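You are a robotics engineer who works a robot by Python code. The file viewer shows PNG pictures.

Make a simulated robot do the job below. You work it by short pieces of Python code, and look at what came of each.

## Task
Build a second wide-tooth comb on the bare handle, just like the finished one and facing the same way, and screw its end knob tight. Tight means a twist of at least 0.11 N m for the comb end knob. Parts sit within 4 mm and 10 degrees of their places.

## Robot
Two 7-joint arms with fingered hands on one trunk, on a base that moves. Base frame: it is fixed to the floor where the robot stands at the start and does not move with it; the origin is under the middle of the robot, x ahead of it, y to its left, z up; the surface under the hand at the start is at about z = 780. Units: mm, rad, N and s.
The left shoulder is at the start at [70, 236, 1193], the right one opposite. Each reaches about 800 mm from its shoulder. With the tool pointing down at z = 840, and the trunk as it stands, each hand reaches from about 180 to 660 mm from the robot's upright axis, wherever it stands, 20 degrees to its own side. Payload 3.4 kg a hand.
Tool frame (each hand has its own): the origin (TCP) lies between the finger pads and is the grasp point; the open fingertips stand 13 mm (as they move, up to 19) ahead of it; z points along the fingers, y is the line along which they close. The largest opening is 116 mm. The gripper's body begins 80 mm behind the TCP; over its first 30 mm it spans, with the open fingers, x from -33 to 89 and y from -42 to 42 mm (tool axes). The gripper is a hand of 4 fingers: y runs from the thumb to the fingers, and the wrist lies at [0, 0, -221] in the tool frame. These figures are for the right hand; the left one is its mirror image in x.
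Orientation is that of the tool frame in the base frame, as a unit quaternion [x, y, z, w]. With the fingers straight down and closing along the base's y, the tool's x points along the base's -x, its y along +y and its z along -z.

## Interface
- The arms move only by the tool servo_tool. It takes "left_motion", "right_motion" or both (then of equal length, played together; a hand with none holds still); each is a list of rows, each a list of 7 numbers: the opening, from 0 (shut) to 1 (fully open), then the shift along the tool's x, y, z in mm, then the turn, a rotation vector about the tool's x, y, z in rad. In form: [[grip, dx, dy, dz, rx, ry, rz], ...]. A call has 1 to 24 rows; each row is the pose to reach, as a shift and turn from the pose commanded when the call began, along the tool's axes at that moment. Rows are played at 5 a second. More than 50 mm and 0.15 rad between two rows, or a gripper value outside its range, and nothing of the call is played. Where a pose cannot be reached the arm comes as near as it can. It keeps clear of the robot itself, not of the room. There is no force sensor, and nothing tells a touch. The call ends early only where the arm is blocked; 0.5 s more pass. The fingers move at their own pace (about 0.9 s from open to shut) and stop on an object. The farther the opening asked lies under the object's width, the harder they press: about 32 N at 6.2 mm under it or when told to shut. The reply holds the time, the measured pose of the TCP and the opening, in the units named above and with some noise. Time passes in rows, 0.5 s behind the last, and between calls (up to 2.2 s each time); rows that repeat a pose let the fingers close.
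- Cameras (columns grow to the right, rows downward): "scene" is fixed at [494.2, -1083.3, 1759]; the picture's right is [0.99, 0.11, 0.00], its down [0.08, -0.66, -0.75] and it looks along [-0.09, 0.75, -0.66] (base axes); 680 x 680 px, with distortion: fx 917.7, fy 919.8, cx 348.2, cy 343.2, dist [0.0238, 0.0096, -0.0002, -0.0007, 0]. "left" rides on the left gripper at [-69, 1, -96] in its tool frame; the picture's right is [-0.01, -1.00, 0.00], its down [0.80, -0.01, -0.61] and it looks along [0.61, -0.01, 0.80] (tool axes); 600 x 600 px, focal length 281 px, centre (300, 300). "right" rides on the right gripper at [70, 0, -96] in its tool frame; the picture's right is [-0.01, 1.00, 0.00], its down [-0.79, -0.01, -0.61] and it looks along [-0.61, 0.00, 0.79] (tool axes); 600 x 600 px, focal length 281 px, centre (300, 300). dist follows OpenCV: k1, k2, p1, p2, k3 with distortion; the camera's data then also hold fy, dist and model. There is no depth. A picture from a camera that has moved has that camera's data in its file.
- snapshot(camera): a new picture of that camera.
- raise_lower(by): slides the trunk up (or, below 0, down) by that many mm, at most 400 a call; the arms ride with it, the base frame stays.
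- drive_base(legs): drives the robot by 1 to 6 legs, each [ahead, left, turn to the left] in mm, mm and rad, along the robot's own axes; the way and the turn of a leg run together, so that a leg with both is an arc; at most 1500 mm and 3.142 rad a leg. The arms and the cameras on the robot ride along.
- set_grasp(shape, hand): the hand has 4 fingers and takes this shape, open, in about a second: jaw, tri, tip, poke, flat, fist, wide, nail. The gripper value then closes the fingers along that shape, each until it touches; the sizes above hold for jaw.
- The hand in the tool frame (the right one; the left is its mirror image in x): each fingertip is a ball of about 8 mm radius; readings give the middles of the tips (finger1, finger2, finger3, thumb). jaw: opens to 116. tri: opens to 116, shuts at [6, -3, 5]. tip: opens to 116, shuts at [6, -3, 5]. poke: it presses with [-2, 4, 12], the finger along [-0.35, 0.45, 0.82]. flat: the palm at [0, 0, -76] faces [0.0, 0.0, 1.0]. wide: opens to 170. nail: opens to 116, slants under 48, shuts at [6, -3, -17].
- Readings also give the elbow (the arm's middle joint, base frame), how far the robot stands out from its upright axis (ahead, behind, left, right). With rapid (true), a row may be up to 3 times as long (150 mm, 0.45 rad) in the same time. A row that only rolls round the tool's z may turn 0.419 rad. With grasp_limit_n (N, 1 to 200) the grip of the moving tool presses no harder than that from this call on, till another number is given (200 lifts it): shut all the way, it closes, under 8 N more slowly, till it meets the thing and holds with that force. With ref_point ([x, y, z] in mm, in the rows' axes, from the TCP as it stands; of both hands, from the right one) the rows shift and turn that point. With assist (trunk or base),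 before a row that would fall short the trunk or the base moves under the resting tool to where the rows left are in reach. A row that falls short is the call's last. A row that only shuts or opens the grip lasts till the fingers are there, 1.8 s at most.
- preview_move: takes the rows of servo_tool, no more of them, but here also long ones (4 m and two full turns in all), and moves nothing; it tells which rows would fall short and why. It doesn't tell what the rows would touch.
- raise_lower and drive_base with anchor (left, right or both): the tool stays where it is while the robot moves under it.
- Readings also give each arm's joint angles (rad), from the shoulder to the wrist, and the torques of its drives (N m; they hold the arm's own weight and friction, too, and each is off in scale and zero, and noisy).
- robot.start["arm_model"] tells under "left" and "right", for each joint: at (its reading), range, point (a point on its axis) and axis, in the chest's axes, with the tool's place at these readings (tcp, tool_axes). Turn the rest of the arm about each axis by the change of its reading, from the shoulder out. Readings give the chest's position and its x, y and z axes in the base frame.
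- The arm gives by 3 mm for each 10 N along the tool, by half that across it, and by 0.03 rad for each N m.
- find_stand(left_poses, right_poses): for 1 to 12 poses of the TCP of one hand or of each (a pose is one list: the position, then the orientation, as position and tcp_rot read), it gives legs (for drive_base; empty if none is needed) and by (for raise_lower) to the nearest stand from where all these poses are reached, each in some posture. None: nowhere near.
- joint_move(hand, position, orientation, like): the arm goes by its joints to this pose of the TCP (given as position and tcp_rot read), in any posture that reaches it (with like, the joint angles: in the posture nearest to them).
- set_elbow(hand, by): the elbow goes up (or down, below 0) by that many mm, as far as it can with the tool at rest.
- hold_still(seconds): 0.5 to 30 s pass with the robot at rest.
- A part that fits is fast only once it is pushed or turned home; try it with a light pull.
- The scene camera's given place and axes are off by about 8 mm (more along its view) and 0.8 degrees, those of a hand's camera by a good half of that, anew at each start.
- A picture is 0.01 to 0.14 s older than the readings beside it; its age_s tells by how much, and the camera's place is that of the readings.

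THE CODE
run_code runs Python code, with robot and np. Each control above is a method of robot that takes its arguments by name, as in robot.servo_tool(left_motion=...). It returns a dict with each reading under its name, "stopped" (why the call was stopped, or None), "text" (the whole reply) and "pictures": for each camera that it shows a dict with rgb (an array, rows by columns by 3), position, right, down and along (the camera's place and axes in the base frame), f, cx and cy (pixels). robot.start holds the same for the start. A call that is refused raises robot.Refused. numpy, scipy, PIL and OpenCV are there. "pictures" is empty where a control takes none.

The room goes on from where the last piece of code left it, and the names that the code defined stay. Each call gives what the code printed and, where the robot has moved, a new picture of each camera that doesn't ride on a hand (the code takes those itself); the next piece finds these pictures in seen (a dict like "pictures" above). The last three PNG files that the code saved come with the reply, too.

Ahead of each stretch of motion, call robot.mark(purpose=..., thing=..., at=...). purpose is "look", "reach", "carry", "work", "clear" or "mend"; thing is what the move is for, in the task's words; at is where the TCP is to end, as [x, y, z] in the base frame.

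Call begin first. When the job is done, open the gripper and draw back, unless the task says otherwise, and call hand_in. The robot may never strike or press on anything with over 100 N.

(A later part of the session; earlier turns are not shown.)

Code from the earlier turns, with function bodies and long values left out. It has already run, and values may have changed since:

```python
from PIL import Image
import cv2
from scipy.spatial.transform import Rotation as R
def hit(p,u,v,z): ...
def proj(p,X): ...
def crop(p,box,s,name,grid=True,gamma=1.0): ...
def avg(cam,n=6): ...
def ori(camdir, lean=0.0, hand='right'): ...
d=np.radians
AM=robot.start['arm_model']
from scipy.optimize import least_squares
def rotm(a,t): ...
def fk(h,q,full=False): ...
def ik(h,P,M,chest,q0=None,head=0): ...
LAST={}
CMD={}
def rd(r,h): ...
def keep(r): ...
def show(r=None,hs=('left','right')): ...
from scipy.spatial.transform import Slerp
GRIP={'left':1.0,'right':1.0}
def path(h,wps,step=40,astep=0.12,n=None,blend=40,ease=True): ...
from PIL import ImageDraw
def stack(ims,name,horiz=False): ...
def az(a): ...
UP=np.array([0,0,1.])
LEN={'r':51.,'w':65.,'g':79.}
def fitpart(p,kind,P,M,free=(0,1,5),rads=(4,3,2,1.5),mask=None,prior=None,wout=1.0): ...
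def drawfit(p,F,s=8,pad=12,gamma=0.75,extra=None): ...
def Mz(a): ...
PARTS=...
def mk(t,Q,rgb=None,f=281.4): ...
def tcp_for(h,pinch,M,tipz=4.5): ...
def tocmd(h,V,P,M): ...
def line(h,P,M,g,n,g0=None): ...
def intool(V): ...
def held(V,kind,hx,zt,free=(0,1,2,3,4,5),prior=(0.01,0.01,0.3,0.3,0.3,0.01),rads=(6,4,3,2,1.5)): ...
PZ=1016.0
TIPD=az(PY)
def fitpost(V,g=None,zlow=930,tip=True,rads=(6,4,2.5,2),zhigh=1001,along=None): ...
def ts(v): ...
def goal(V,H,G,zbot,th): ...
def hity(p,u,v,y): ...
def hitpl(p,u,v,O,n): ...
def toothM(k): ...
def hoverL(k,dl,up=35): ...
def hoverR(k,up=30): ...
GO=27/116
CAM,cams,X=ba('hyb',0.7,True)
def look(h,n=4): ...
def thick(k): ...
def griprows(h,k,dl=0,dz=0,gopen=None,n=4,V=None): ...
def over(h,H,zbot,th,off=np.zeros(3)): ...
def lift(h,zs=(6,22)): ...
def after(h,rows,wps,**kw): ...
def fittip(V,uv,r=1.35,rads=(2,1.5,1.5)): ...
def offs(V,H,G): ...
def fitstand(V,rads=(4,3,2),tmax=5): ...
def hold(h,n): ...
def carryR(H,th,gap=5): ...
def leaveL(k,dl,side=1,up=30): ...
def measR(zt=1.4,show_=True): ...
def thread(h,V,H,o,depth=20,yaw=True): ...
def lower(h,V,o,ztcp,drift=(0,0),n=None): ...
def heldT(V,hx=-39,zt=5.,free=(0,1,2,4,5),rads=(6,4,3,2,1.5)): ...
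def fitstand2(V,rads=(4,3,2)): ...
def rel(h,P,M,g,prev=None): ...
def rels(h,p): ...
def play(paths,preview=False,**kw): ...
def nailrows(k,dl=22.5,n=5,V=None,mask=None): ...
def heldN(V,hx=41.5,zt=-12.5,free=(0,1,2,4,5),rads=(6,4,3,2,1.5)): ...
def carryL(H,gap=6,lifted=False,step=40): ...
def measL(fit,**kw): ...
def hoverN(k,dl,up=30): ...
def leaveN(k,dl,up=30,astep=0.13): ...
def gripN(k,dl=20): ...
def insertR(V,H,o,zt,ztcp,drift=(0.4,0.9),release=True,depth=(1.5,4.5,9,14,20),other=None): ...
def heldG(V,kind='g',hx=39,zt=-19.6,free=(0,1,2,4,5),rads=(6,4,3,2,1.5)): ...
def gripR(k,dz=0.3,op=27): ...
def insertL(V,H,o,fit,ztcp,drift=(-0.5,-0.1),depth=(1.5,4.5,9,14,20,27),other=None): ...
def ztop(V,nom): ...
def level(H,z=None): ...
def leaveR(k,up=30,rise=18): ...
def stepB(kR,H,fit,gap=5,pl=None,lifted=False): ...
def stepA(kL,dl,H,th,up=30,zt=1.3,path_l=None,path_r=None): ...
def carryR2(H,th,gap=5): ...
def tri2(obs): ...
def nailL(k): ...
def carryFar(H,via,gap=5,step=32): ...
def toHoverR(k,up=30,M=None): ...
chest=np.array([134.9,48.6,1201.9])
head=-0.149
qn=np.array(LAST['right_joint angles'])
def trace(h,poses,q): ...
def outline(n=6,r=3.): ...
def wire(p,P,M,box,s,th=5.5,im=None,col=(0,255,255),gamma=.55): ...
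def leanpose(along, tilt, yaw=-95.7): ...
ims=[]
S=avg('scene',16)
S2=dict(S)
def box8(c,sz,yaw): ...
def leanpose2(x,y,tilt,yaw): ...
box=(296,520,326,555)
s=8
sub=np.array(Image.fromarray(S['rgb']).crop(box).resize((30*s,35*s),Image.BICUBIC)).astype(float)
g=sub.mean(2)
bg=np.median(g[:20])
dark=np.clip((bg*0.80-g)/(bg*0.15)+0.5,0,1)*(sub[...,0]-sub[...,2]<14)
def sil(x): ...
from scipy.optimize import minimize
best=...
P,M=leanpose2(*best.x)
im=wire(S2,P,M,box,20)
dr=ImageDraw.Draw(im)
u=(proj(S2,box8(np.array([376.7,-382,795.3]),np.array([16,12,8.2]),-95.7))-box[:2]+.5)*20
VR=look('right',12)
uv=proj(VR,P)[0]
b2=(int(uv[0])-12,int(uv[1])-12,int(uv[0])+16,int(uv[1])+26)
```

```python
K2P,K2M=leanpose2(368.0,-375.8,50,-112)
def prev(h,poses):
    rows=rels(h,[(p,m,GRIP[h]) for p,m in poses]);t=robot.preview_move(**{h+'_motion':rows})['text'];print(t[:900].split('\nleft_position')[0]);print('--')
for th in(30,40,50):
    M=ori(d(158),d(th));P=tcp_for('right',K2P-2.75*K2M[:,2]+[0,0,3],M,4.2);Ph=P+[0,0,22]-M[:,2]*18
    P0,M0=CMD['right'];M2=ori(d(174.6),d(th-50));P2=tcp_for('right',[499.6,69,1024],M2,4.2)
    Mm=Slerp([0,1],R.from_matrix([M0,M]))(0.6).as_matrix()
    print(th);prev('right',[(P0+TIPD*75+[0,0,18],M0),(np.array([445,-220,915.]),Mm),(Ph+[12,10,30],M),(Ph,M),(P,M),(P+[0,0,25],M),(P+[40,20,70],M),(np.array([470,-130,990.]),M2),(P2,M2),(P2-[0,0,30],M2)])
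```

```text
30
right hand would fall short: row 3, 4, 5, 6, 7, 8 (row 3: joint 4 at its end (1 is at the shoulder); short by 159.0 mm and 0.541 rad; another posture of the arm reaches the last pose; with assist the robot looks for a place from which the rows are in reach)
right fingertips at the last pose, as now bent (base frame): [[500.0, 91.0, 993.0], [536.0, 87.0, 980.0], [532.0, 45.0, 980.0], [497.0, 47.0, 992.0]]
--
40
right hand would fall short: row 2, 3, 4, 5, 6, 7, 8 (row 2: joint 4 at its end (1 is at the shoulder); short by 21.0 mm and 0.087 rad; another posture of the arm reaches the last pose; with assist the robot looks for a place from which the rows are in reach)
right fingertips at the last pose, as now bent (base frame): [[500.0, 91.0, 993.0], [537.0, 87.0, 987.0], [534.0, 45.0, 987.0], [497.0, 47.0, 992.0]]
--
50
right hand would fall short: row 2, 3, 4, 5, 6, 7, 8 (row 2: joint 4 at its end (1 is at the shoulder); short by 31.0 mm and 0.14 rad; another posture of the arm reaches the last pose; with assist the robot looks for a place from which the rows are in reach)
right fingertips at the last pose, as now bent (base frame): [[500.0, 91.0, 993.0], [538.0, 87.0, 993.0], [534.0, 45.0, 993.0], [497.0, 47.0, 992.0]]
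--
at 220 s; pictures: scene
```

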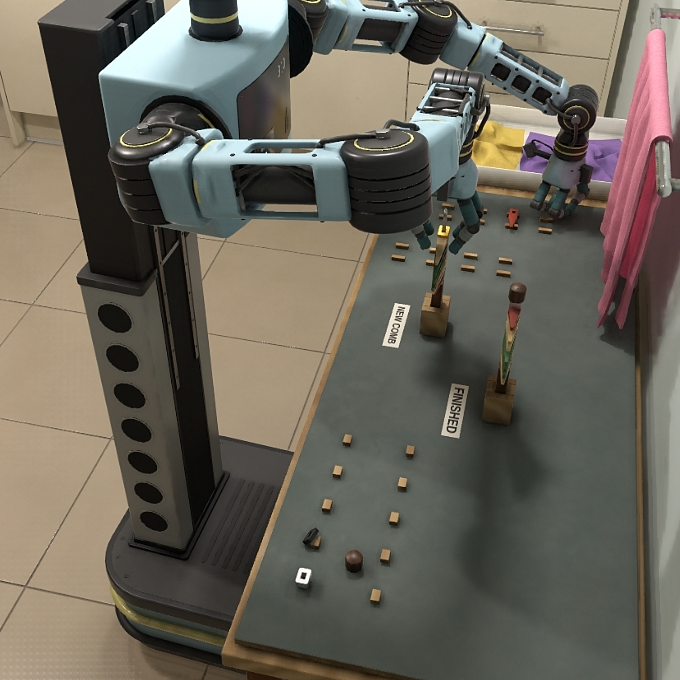

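```python
def prev(h,poses,dz=0):
    rows=rels(h,[(np.array(p,float)-[0,0,dz],m,GRIP[h]) for p,m in poses]);t=robot.preview_move(**{h+'_motion':rows})['text'];print(t.split('\n')[0])
for dz in(70,100):
  for th in(30,40,50):
    M=ori(d(158),d(th));P=tcp_for('right',K2P-2.75*K2M[:,2]+[0,0,3],M,4.2);Ph=P+[0,0,15]-M[:,2]*22
    P0,M0=CMD['right'];M2=ori(d(174.6),d(th-50));P2=tcp_for('right',[499.6,69,1024],M2,4.2)
    Mm=ori(d(135),0);sh=np.array([164,-185,1193+dz])
    ps=[(P0+[0,0,dz]+TIPD*75,M0),(np.array([455,-250,925.]),Mm),(Ph+[22,0,25],M),(Ph,M),(P,M),(P+[0,0,25],M),(P+[70,10,70],ori(d(165),d(th-25))),(np.array([490,-130,990.]),M2),(P2,M2),(P2-[0,0,30],M2)]
    print(dz,th,[int(np.linalg.norm(p-221*m[:,2]-sh)) for p,m in ps],end=' ');prev('right',ps,dz)
```

```text
70 30 [365, 320, 280, 289, 321, 302, 362, 409, 496, 499] every row is in reach
70 40 [365, 320, 275, 289, 322, 301, 330, 371, 465, 467] every row is in reach
70 50 [365, 320, 284, 302, 333, 311, 305, 334, 435, 437] every row is in reach
100 30 [365, 332, 301, 313, 346, 325, 376, 415, 499, 503] every row is in reach
100 40 [365, 332, 299, 315, 348, 326, 346, 377, 467, 472] every row is in reach
100 50 [365, 332, 310, 329, 361, 338, 323, 340, 437, 441] every row is in reach
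at 220 s; pictures: scene
```

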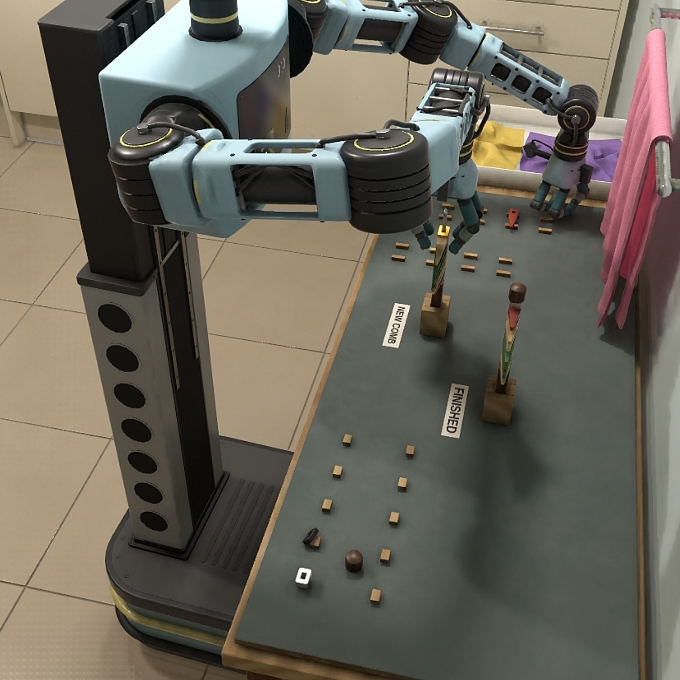

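```python
P0,M0=CMD['left'];g=GRIP['left']
robot.mark(purpose='carry',thing='wooden tooth',at=[506,111,1017])
play({'left':[(P0+[0,0,5],M0,g),(P0+[0,0,13],M0,g),(P0+[-3,-1,22],M0,g),(P0+[-12,-5,33],M0,g),(P0+[-22,-10,42],M0,g),(P0+[-26,-12,45],M0,g)]})
V=look('left',6);H=heldN(V,42,-10.5);print(H['P'].round(2),H['M'][:,0].round(3),H['rms'])
drawfit(intool(V),H,4,pad=30).save('b.png')
if H['rms']<0.7 and abs(H['M'][2,0])<0.08:
    before={h:rd(LAST,h)[0] for h in CMD}
    r=keep(robot.raise_lower(by=80));print(r['stopped'],r['t'],r['chest position'],{h:rd(r,h)[0]-before[h] for h in CMD})
    for h in CMD: CMD[h]=(CMD[h][0]+[0,0,80],CMD[h][1])
    V=look('left',6);H=heldN(V,-H['P'][0],H['P'][2]);print(H['P'].round(2),H['M'][:,0].round(3),H['rms'])
    drawfit(intool(V),H,4,pad=30).save('a.png')
```

```text
left t 221.3 at [687.2 424.6 830.5] err [ 1.3 -0.4  1.2] rot [-0.003 -0.002 -0.001] open 3.9
[-42.11   0.75 -10.73] [ 0.998 -0.016  0.057] 0.5295495625238975
None 222.7 [133.8, 49.1, 1279.7] {'left': array([-0.2, -0.1, 79.3]), 'right': array([-2. ,  0.5, 80.9])}
[-41.97   0.61 -10.62] [ 0.998 -0.018  0.055] 0.4292605333470622
at 223 s; pictures: scene, b.png, a.png
```

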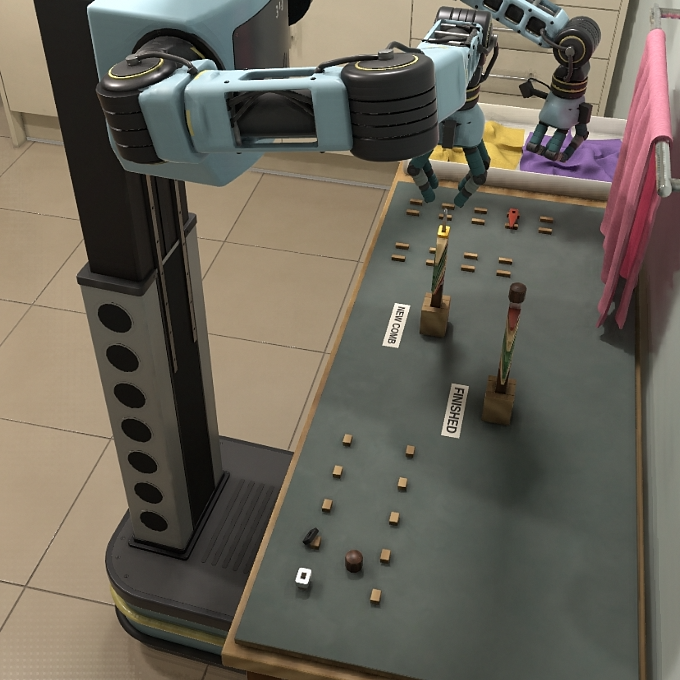

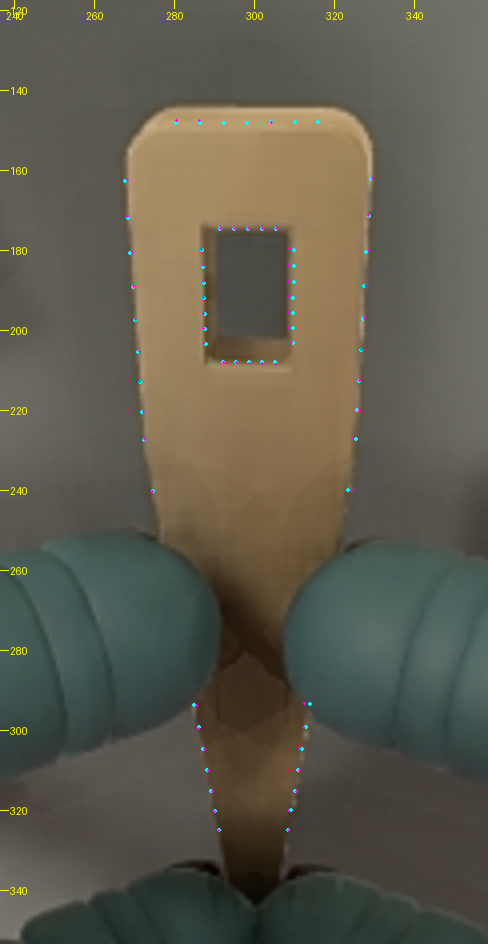

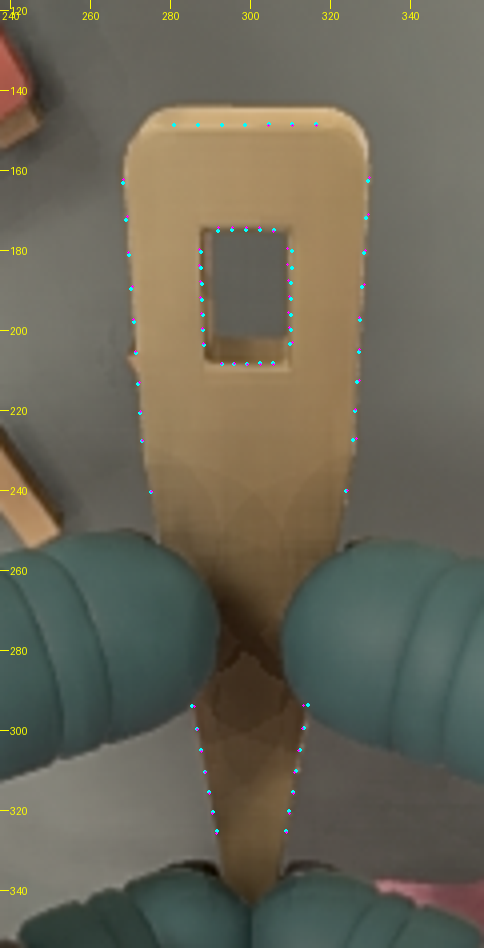

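```python
V=look('left',10);Vt=intool(V)
def wireT(Vt,H,box,s,kind='w',gamma=.7):
    im=crop(Vt,box,s,None,gamma=gamma);dr=ImageDraw.Draw(im);L=LEN[kind]
    o=np.array([(L,2.2),(11,8),(-8,8),(-10.1,7.1),(-11,5),(-11,-5),(-10.1,-7.1),(-8,-8),(11,-8),(L,-2.2)]);sl=np.array([(-4.5,-3),(4.5,-3),(4.5,3),(-4.5,3)])
    for X,c in((np.c_[o,0*o[:,0]],(0,255,255)),(np.c_[o,0*o[:,0]-6],(255,0,255)),(np.c_[sl,0*sl[:,0]],(0,255,255)),(np.c_[sl,0*sl[:,0]-6],(255,0,255))):
        u=(proj(Vt,H['P']+X@H['M'].T)-box[:2]+0.5)*s;dr.line([tuple(x) for x in np.vstack([u,u[:1]])],fill=c)
    return im
H=heldN(V,42,-10.6);ims=[crop(Vt,(260,135,340,260),6,None,gamma=.9)]
for rl in(8,12):
    H2=dict(H);H2['M']=H['M']@R.from_rotvec([-d(rl),0,0]).as_matrix();ims.append(wireT(Vt,H2,(260,135,340,260),6))
stack(ims,'a.png',True);print(H['M'].round(3),LAST['left_fingertips'],LAST['left_opening'])
g_=V['rgb'].astype(float).mean(2);print(g_[182:196,282:315].mean(0).round());print(g_[165:185,262:276].mean(0).round(),g_[165:185,322:336].mean(0).round())
```

```text
[[ 0.998 -0.018  0.055]
 [-0.018 -1.    -0.   ]
 [ 0.055 -0.    -0.998]] [[-19.0, 10.7, -18.3], [18.6, 5.8, -18.2], [18.7, -6.8, -17.8], [-18.2, -9.7, -19.2]] 3.8
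[115. 114. 113. 112. 112. 115.  67.  71.  79.  67.  66.  67.  66.  66.  67.  67.  66.  66.  67.  67.  66.  66.  66.  66.  66.  66.  64.  63.  97. 108. 110.
 107. 105.]
[ 81.  81.  81.  81.  80.  80.  77.  87. 115. 122. 121. 120. 119. 119.] [104. 104. 104. 104. 104. 103. 105. 100.  77.  77.  79.  79.  80.  80.]
at 223 s; pictures: a.png
```

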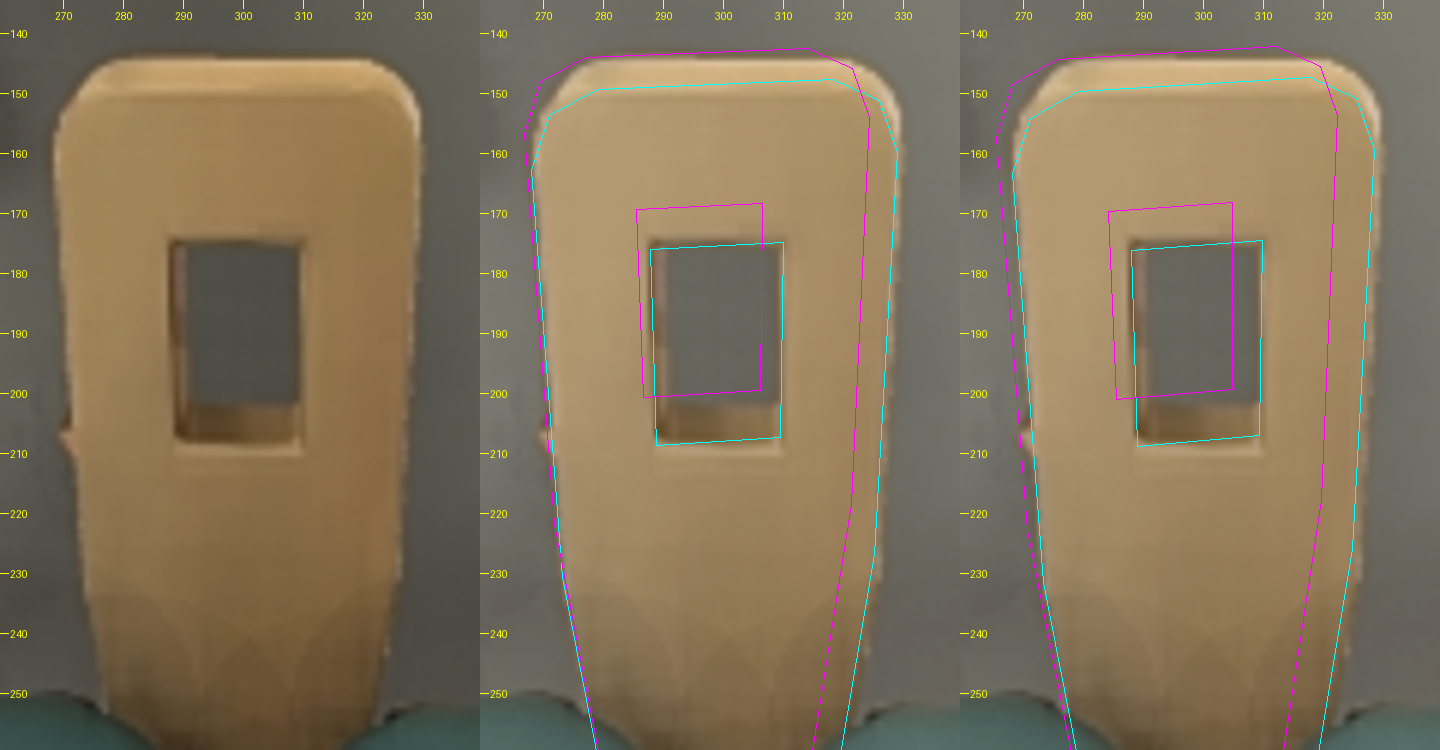

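```python
Hc=level(H);Hc['M']=Hc['M']@R.from_rotvec([d(6),0,0]).as_matrix()
Pt,Mt=over('left',Hc,PZ+5,6);P0,M0=CMD['left'];g=GRIP['left'];print(Pt,Mt.round(2))
Mm=Slerp([0,1],R.from_matrix([M0,Mt]))(0.55).as_matrix()
pl=path('left',[([595,335,990],Mm,g),(Pt+[10,125,20],Mt,g),(Pt+[1,12,16],Mt,g),(Pt,Mt,g)],blend=30,step=26,astep=0.085)
G2=33/116;MK=ori(d(158),d(35));PK=tcp_for('right',K2P-2.75*K2M[:,2]+[0,0,3],MK,4.2);Ph=PK+[0,0,16]-MK[:,2]*22
P0,M0=CMD['right']
pr=path('right',[(P0+TIPD*110+[-5,0,-10],ori(d(100),0),G2),([455,-255,925],ori(d(138),d(2)),G2),(Ph+[22,0,25],ori(d(157),d(29)),G2),(Ph,MK,G2)],step=32,astep=0.11)
print(len(pl),len(pr),min(np.linalg.norm(p-221*m[:,2]-[164,-185,1273]) for p,m,_ in pr))
robot.mark(purpose='carry',thing='wooden tooth',at=[float(Pt[0]),float(Pt[1]),980.])
if play({'left':pl,'right':pr},preview=True):
    play({'left':pl,'right':pr})
    fitW=lambda V:heldN(V,42,-10.4)
    V,H,S_,G=measL(fitW);show()
    VR=look('right',10);Image.fromarray(VR['rgb']).save('b.png')
```

```text
[ 494.718   26.126 1016.453] [[-0.11 -0.99 -0.1 ]
 [-0.99  0.11  0.01]
 [ 0.    0.1  -0.99]]
22 19 277.48580455965543
every row is in reach
left t 228.5 at [ 496.6   27.2 1016.4] err [ 1.9  1.1 -0.1] rot [-0.002  0.002  0.004] open 3.7
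right t 228.5 at [ 372.8 -376.3  849.8] err [ 2.3  0.5 -0.7] rot [-0.    -0.003  0.009] open 33.5
held [-41.97   0.17 -10.62] [ 0.998 -0.001  0.062] rms 0.31 | off stand [ -0.28   1.73 186.23] off tip [-0.41  2.18 11.23] r 1.70
t 228.5 stopped None
  left [496.6, 27.2, 1016.4] [-0.667, 0.743, 0.038, -0.037] open 3.7 tips [[-19.0, 10.7, -18.3], [19.1, 7.3, -16.5], [18.9, -5.8, -17.5], [-18.2, -9.7, -19.2]]
     q [1.408, 0.469, -1.548, 1.929, -1.62, 1.578, 1.497] tq [11.49, -0.06, 5.54, 1.44, -0.03, -0.01, -0.04] elbow [496.9, 330.1, 1242.2]
  right [372.8, -376.3, 849.8] [0.178, 0.937, -0.056, 0.297] open 33.5 tips [[19.3, 24.4, 4.0], [-19.0, 24.4, 5.5], [-19.0, -24.6, 3.9], [17.7, -26.0, 5.2]]
     q [1.222, 1.658, -2.367, 2.265, -0.262, -0.775, 0.337] tq [1.58, 2.94, 1.93, 3.24, -0.27, -0.03, -0.01] elbow [112.9, -463.8, 1266.1]
at 229 s; pictures: scene, a.png, b.png
```

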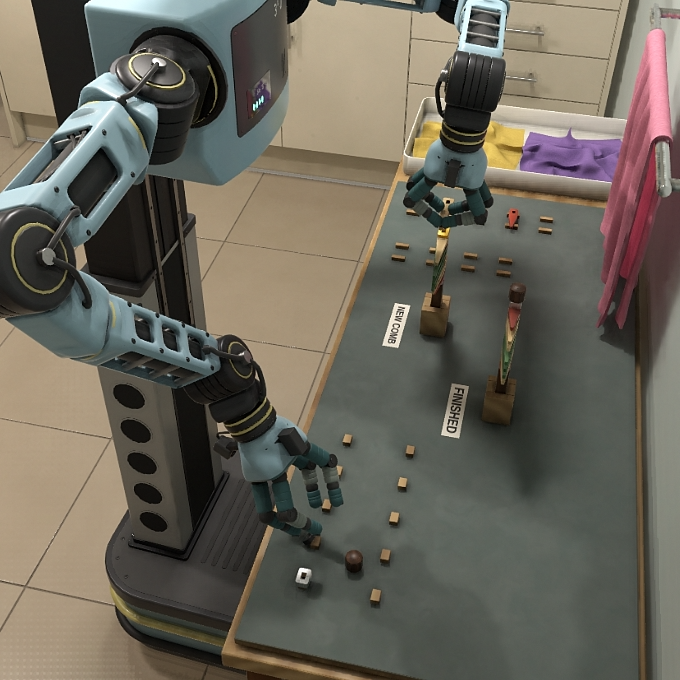

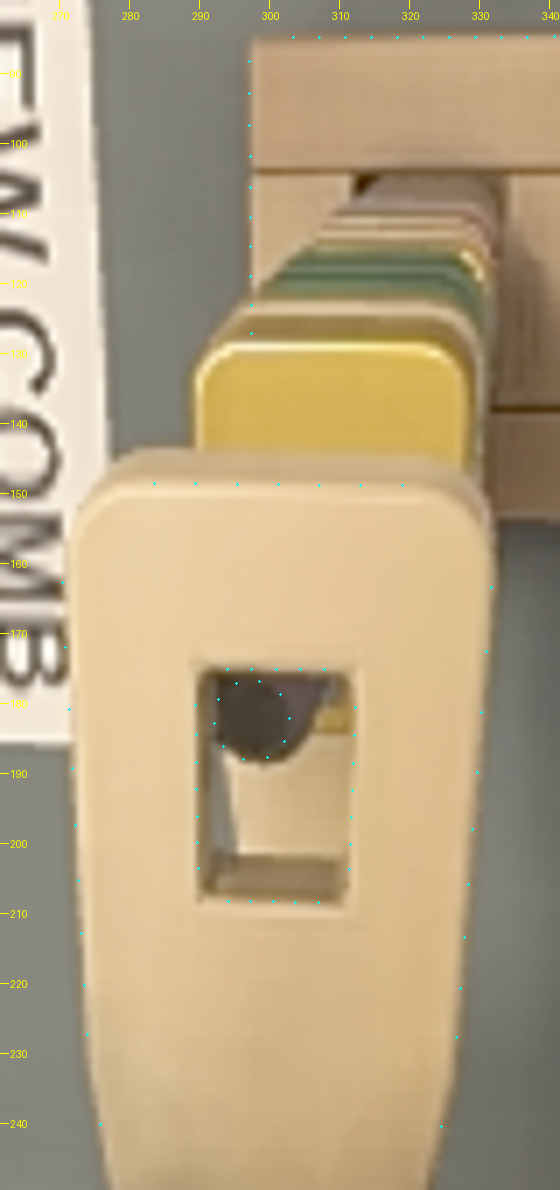

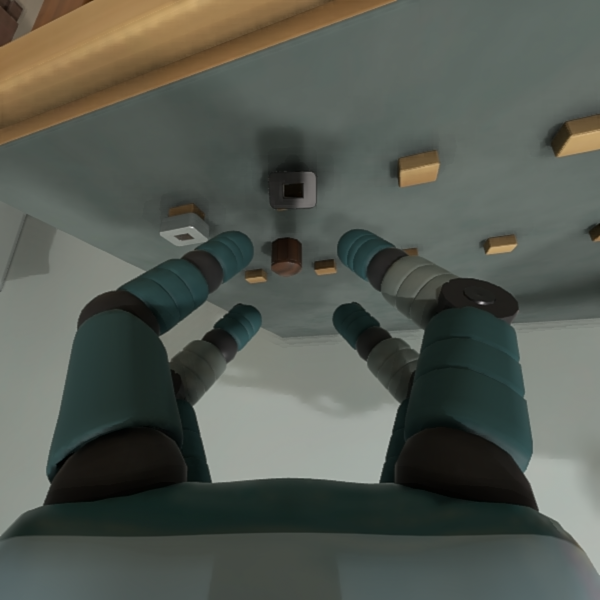

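```python
V3=insertL(V,H,(-0.35,1.75),fitW,980,depth=(1,3.5,8,14,20))
VR=look('right',12)
F=fitpart(VR,'s',K2P,K2M,free=(0,1,2,3,4,5),prior=[0.01,0.01,0.05,0.1,0.1,0.01],rads=(7,5,3,2,1.5));print(F['P'],F['M'].round(3),F['rms'])
uv=F['uv'];bx=(int(uv[0])-40,int(uv[1])-35,int(uv[0])+40,int(uv[1])+35)
stack([crop(VR,bx,10,None,gamma=.5),wire(VR,F['P'],F['M'],bx,10,gamma=.5)],'b.png',True)
```

```text
left t 230.0 at [495.7  27.4 997.7] err [2.  1.5 1.2] rot [ 0.004  0.004 -0.003] open 3.5
shift px 0.2 rms 0.39 [-41.9   0.2 -10.4] off [ -0.43  -0.04 167.44]
left t 231.8 at [493.8  26.4 979.8] err [0.1 1.  1.4] rot [ 0.004  0.004 -0.003] open 26.2
[ 367.79  -376.022  800.58 ] [[-0.51   0.73  -0.455]
 [-0.842 -0.314  0.439]
 [ 0.178  0.606  0.775]] 0.5518022763304802
at 232 s; pictures: scene, a.png, b.png
```

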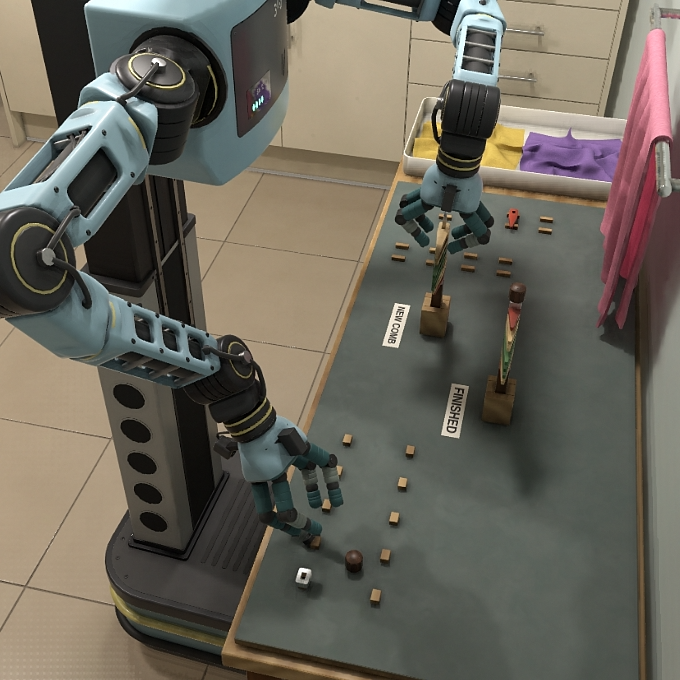

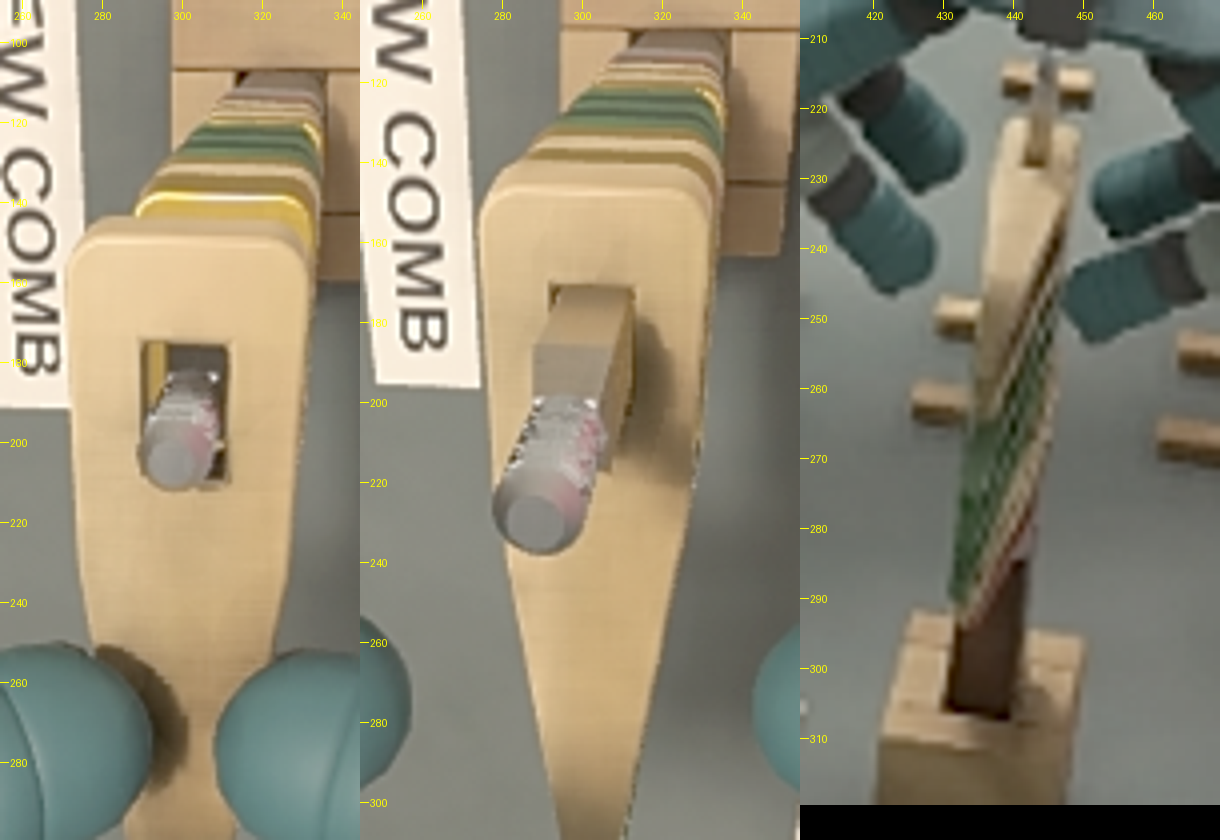

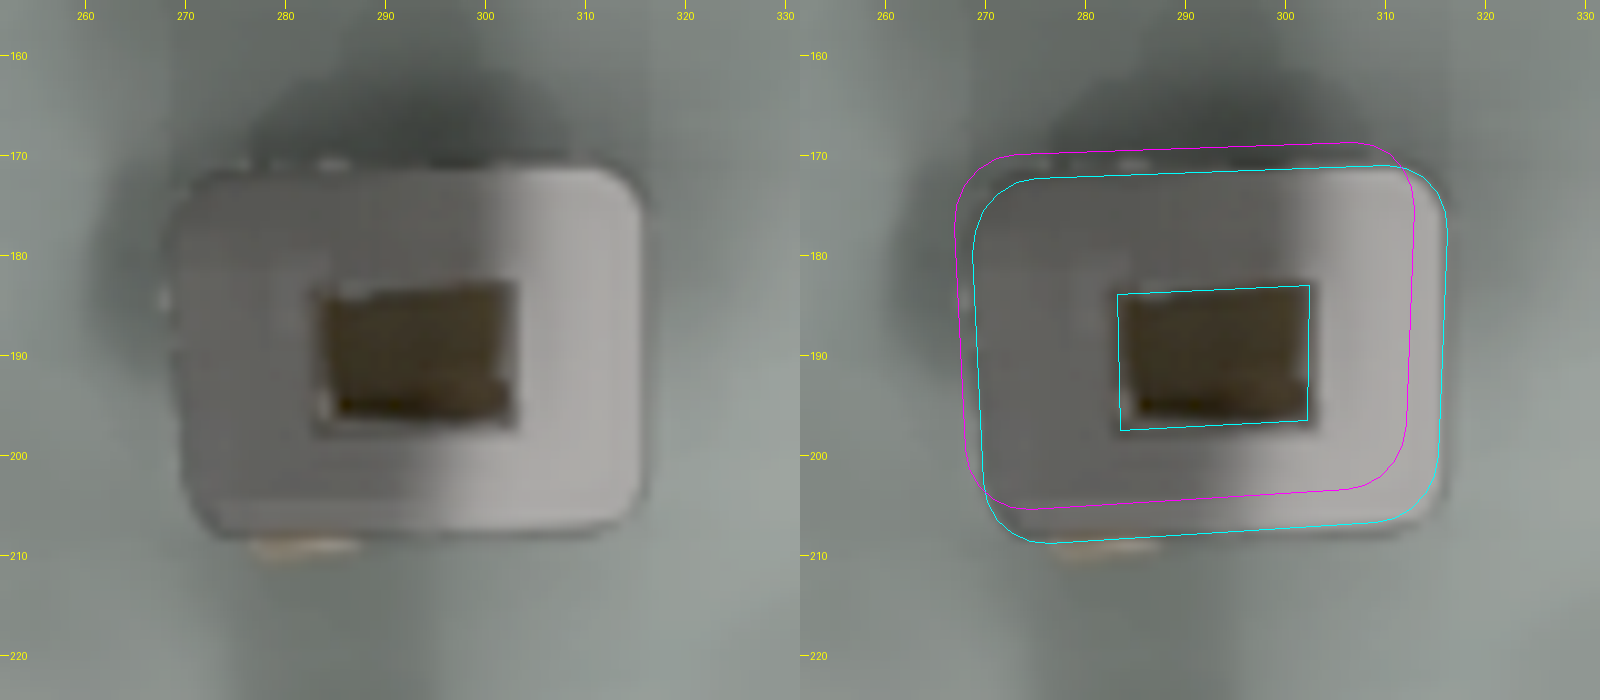

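```python
def fitlean(VR,tilt=50,x0=(368,-376,-112),rads=(4,3,2,1.5)):
    P,M=leanpose2(x0[0],x0[1],tilt,x0[2]);return fitpart(VR,'s',P,M,free=(0,1,2,5),prior=[0.01,0.01,0.3,0.01],rads=rads)
F=fitlean(VR);print(F['P'],F['M'].round(3),F['rms'])
x=least_squares(lambda x:(F['w']*np.linalg.norm(proj(VR,leanpose2(x[0],x[1],50,x[2])[0]+np.c_[F['m'][:,:2],np.zeros(len(F['m']))]@leanpose2(x[0],x[1],50,x[2])[1].T)-F['u'],axis=1)),[368,-376,-112]).x
print(x);K2P,K2M=leanpose2(x[0],x[1],50,x[2])
Q=K2P-3.0*K2M[:,2]+3.5*K2M[:,1]+0.6*K2M[:,0];print(Q)
MK=ori(d(x[2]-90),d(45));PK=tcp_for('right',Q,MK,4.2)
Pc,Mc=tocmd('right',VR,PK,MK)
pr=path('right',[(Pc+[0,0,7]-Mc[:,2]*7,Mc,G2),(Pc,Mc,31/116)],step=9,astep=0.05,blend=5)
pl,Ph=leaveN('rD',21);print(len(pr),len(pl))
robot.mark(purpose='mend',thing='black spacer',at=[float(v) for v in PK])
if play({'left':pl,'right':pr},preview=True):
    play({'left':pl,'right':pr})
    VR=look('right',12);F=fitpart(VR,'s',K2P,K2M,free=(0,1,2,5),prior=[0.01,0.01,0.3,0.01],rads=(5,3,2,1.5))
    Pv,Mv=VR['tool'];print('in tool',Mv.T@(F['P']-Pv),(Mv.T@F['M']).round(2),F['rms'],F['P']);print(LAST['right_fingertips'])
    bx=(235,200,360,300);stack([crop(VR,bx,7,None,gamma=.5),wire(VR,F['P'],F['M'],bx,7,gamma=.5)],'b.png',True)
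    crop(avg('scene'),(270,490,350,570),10,'a.png',gamma=.6)
```

```text
[ 370.524 -377.413  798.012] [[-0.356  0.607 -0.71 ]
 [-0.934 -0.212  0.287]
 [ 0.024  0.766  0.643]] 0.6065245285414897
[ 367.308 -376.042 -109.116]
[ 371.408 -378.099  801.616]
7 15
every row is in reach
left t 236.3 at [625.8 367.8 817.8] err [2.2 0.3 0.3] rot [ 0.003 -0.     0.   ] open 26.4
right t 236.3 at [ 383.4 -383.1  819. ] err [ 4.3 -1.3  0.1] rot [0.001 0.001 0.005] open 32.0
in tool [22.343  2.495  1.864] [[-0.01 -1.    0.09]
 [-1.    0.01 -0.  ]
 [-0.   -0.09 -1.  ]] 0.46050250529707043 [ 370.066 -375.376  801.185]
[[19.3, 24.4, 4.0], [-18.3, 24.3, 5.7], [-19.3, -24.0, 4.1], [17.5, -23.0, 4.8]]
at 236 s; pictures: scene, b.png, a.png
```

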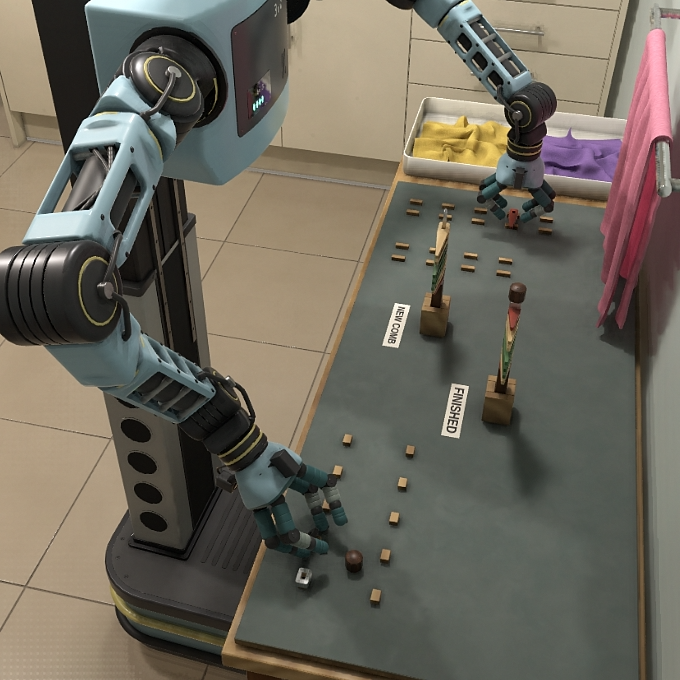

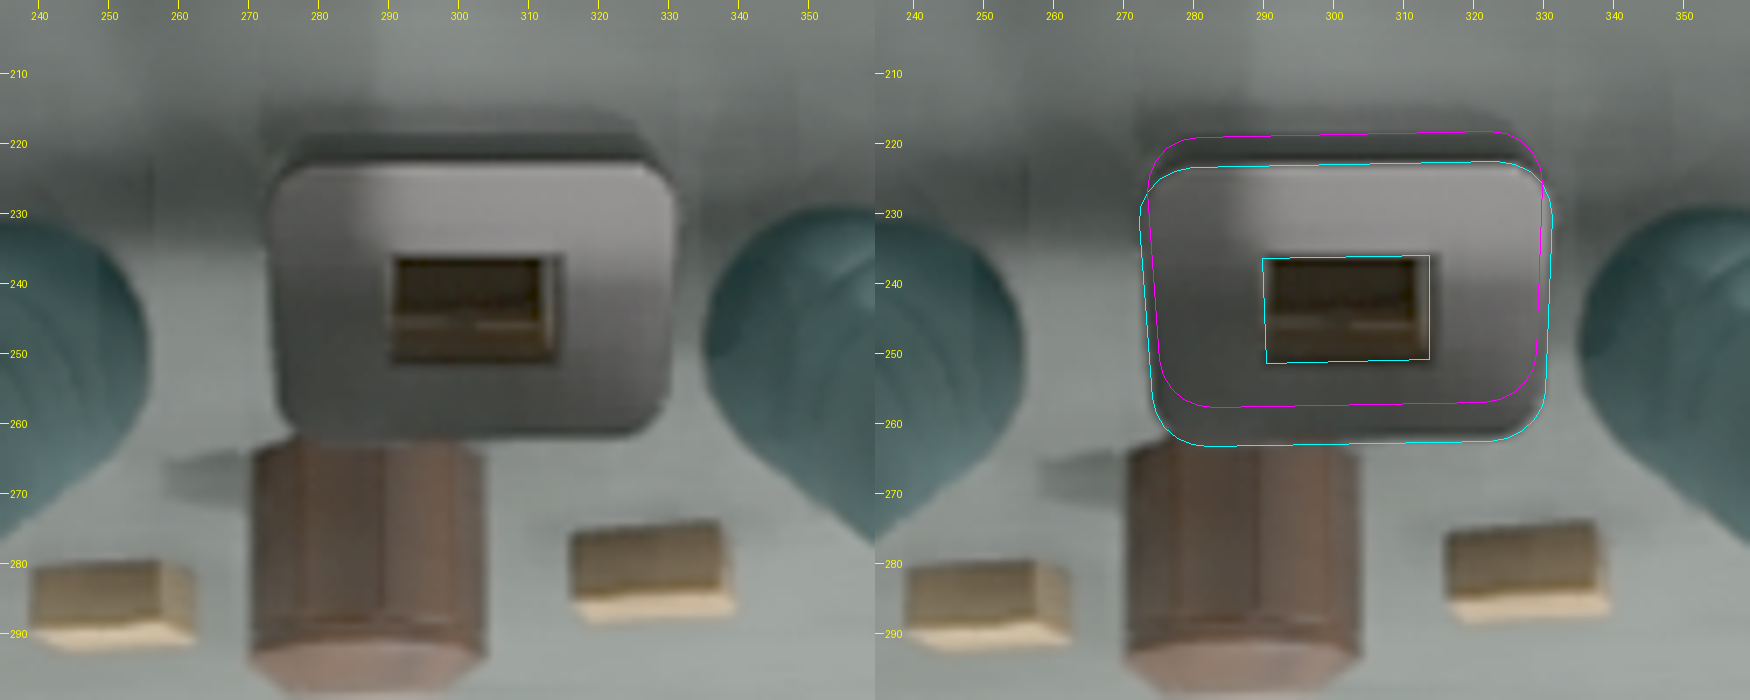

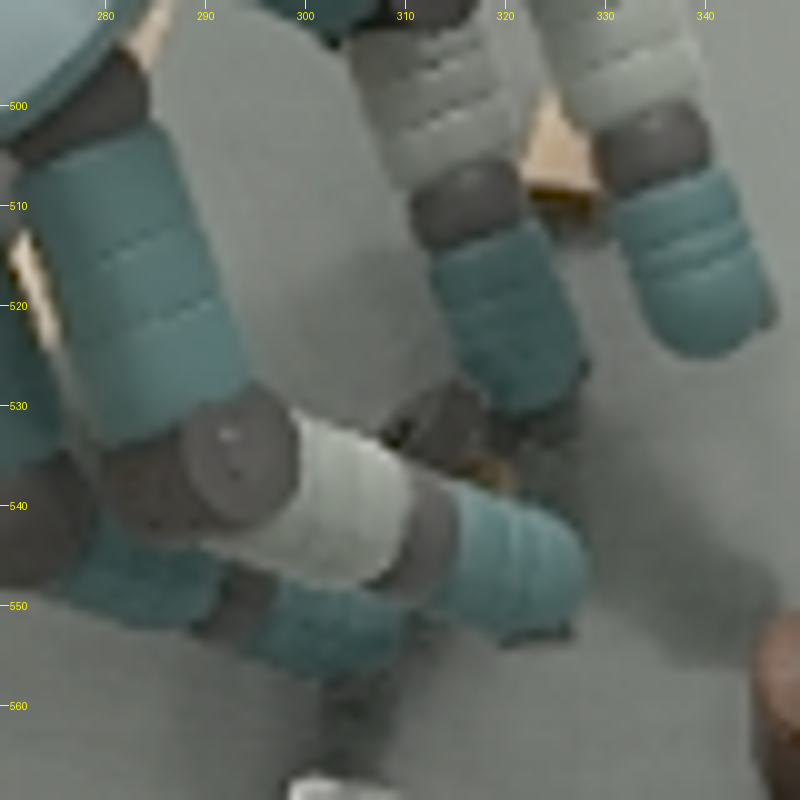

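```python
F=fitpart(VR,'s',F['P'],F['M'],free=(0,1,2,3,5),prior=[0.01,0.01,0.01,0.05,0.01],rads=(2,1.5));Pv,Mv=VR['tool'];print(Mv.T@(F['P']-Pv),(Mv.T@F['M']).round(2),F['rms'])
P0,M0=CMD['right'];P1=P0+M0@[0.3,1.4,0.5]
rl=gripN('rD',21)
rr=[(P1,M0,31/116)]*(len(rl)-1)+[(P1,M0,12/116)]
robot.mark(purpose='mend',thing='black spacer',at=[float(v) for v in P1])
play({'left':rl,'right':rr},grasp_limit_n=12)
def heldK(VR,P=(22,0,1.8),roll=0,free=(0,1,2,3,5),rads=(5,3,2,1.5)):
    M=np.array([[0,-1,0],[-1,0,0],[0,0,-1.]])@R.from_rotvec([roll,0,0]).as_matrix()
    msk=lambda m:~((m[:,4]==0)&(np.abs(m[:,2])>0.7))
    return fitpart(intool(VR),'s',P,M,free=free,prior=[(0.01,0.01,0.1,0.1,0.3,0.01)[i] for i in free],rads=rads,mask=msk)
VR=look('right',10);HK=heldK(VR);print(HK['P'],HK['M'].round(3),HK['rms'],LAST['right_fingertips'])
VL=look('left',6);HL=heldG(VL,'r',40,-21);print(HL['P'],HL['M'][:,0],HL['rms'])
bx=(250,205,345,285);stack([wire(intool(VR),HK['P'],HK['M'],bx,8,gamma=.5),drawfit(intool(VL),HL,4,pad=20)],'a.png',True)
```

```text
[22.476  2.525  1.602] [[-0.01 -1.    0.07]
 [-1.    0.01 -0.  ]
 [ 0.   -0.07 -1.  ]] 0.47609066917233533
rD seen [0.6 0.6 0. ] z by size 803.9 yaw -95.3 rms 0.53
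left t 239.2 at [625.3 367.4 787.9] err [ 1.5 -0.8  2.7] rot [ 0.005  0.    -0.006] open 5.4
right t 239.2 at [ 381.6 -381.4  817.7] err [ 1.9 -0.9 -0.7] rot [-0.     0.001  0.003] open 15.8
[19.725  0.232  6.45 ] [[ 0.002 -0.954  0.299]
 [-1.    -0.002  0.   ]
 [ 0.    -0.299 -0.954]] 0.4728151852736304 [[18.6, 17.2, 4.1], [-19.2, 5.6, 0.6], [-19.2, -5.9, 1.2], [18.0, -14.8, 3.9]]
[-39.204   1.105 -18.388] [ 1.    -0.007 -0.02 ] 0.486835969624406
at 239 s; pictures: scene, b.png, a.png
```

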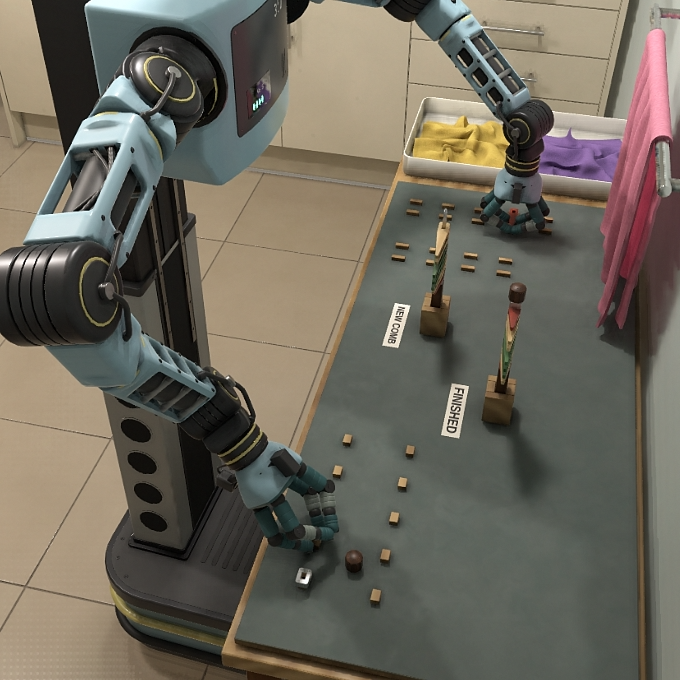

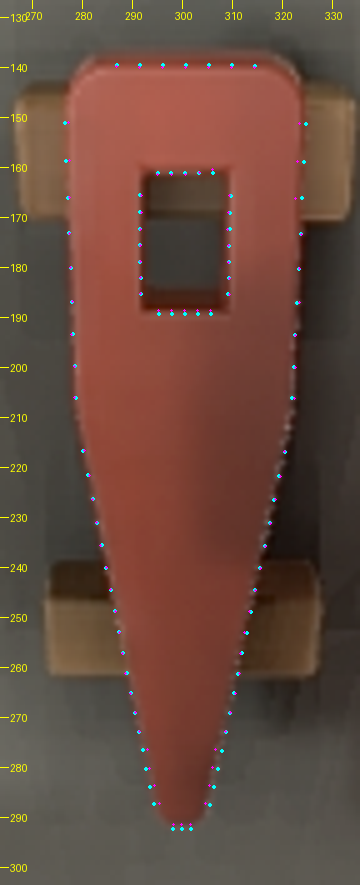

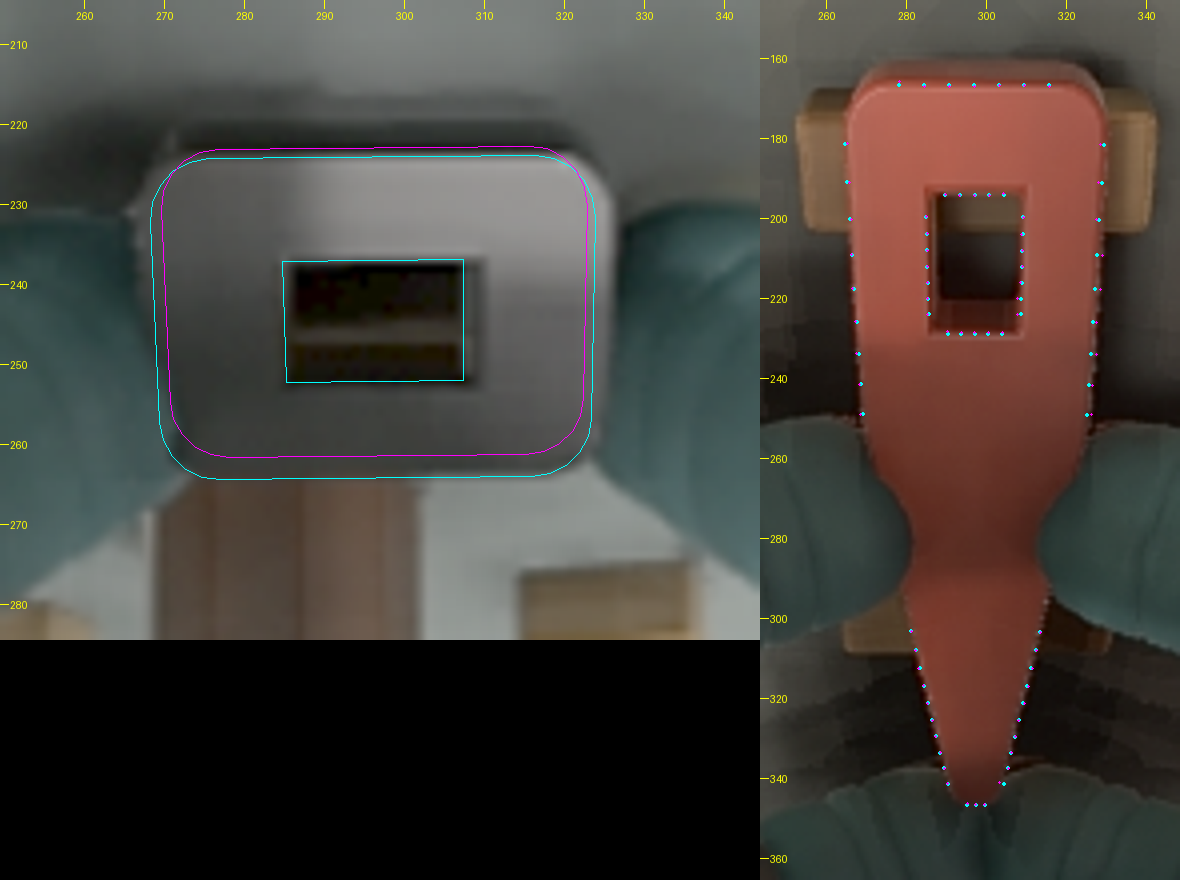

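```python
def heldK(VR,P=(22,0,1.6),roll=0.05,free=(0,1,2,3,5),rads=(3,2,1.5)):
    M=np.array([[0,-1,0],[-1,0,0],[0,0,-1.]])@R.from_rotvec([roll,0,0]).as_matrix()
    msk=lambda m:~((m[:,4]==0)&(np.abs(m[:,2])>0.7)&(m[:,1]>-1.5))
    return fitpart(intool(VR),'s',P,M,free=free,prior=[(0.01,0.01,1.0,0.5,0.3,0.01)[i] for i in free],rads=rads,mask=msk)
HK=heldK(VR);print(HK['P'],HK['M'].round(3),HK['rms'])
for z0 in(-19,-20.5,-22):
    HL=heldG(VL,'r',40,z0,rads=(3,2,1.5));print(HL['P'],HL['M'][:,0],HL['rms'])
HL=heldG(VL,'r',40,-20.5,rads=(3,2,1.5));print(LAST['left_fingertips'],VL['tool'][0])
bx=(250,205,345,285);stack([wire(intool(VR),HK['P'],HK['M'],bx,8,gamma=.5),wireT(intool(VL),HL,(250,150,345,355),5,'r')],'a.png',True)
```

```text
[22.141  0.405  1.379] [[ 0.004 -0.994  0.112]
 [-1.    -0.004  0.   ]
 [ 0.    -0.112 -0.994]] 0.6342528749842183
[-39.331   0.906 -18.784] [ 1.    -0.002 -0.014] 0.5926018409801599
[-39.302   0.737 -18.681] [ 1.     0.003 -0.015] 0.6330454636929845
[-40.089   0.619 -21.658] [0.999 0.006 0.032] 0.6267614382009997
[[-19.8, 12.9, -17.2], [19.0, 5.5, -18.5], [19.6, -6.1, -19.2], [-19.0, -10.8, -17.9]] [625.046 368.882 787.085]
at 239 s; pictures: a.png
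```

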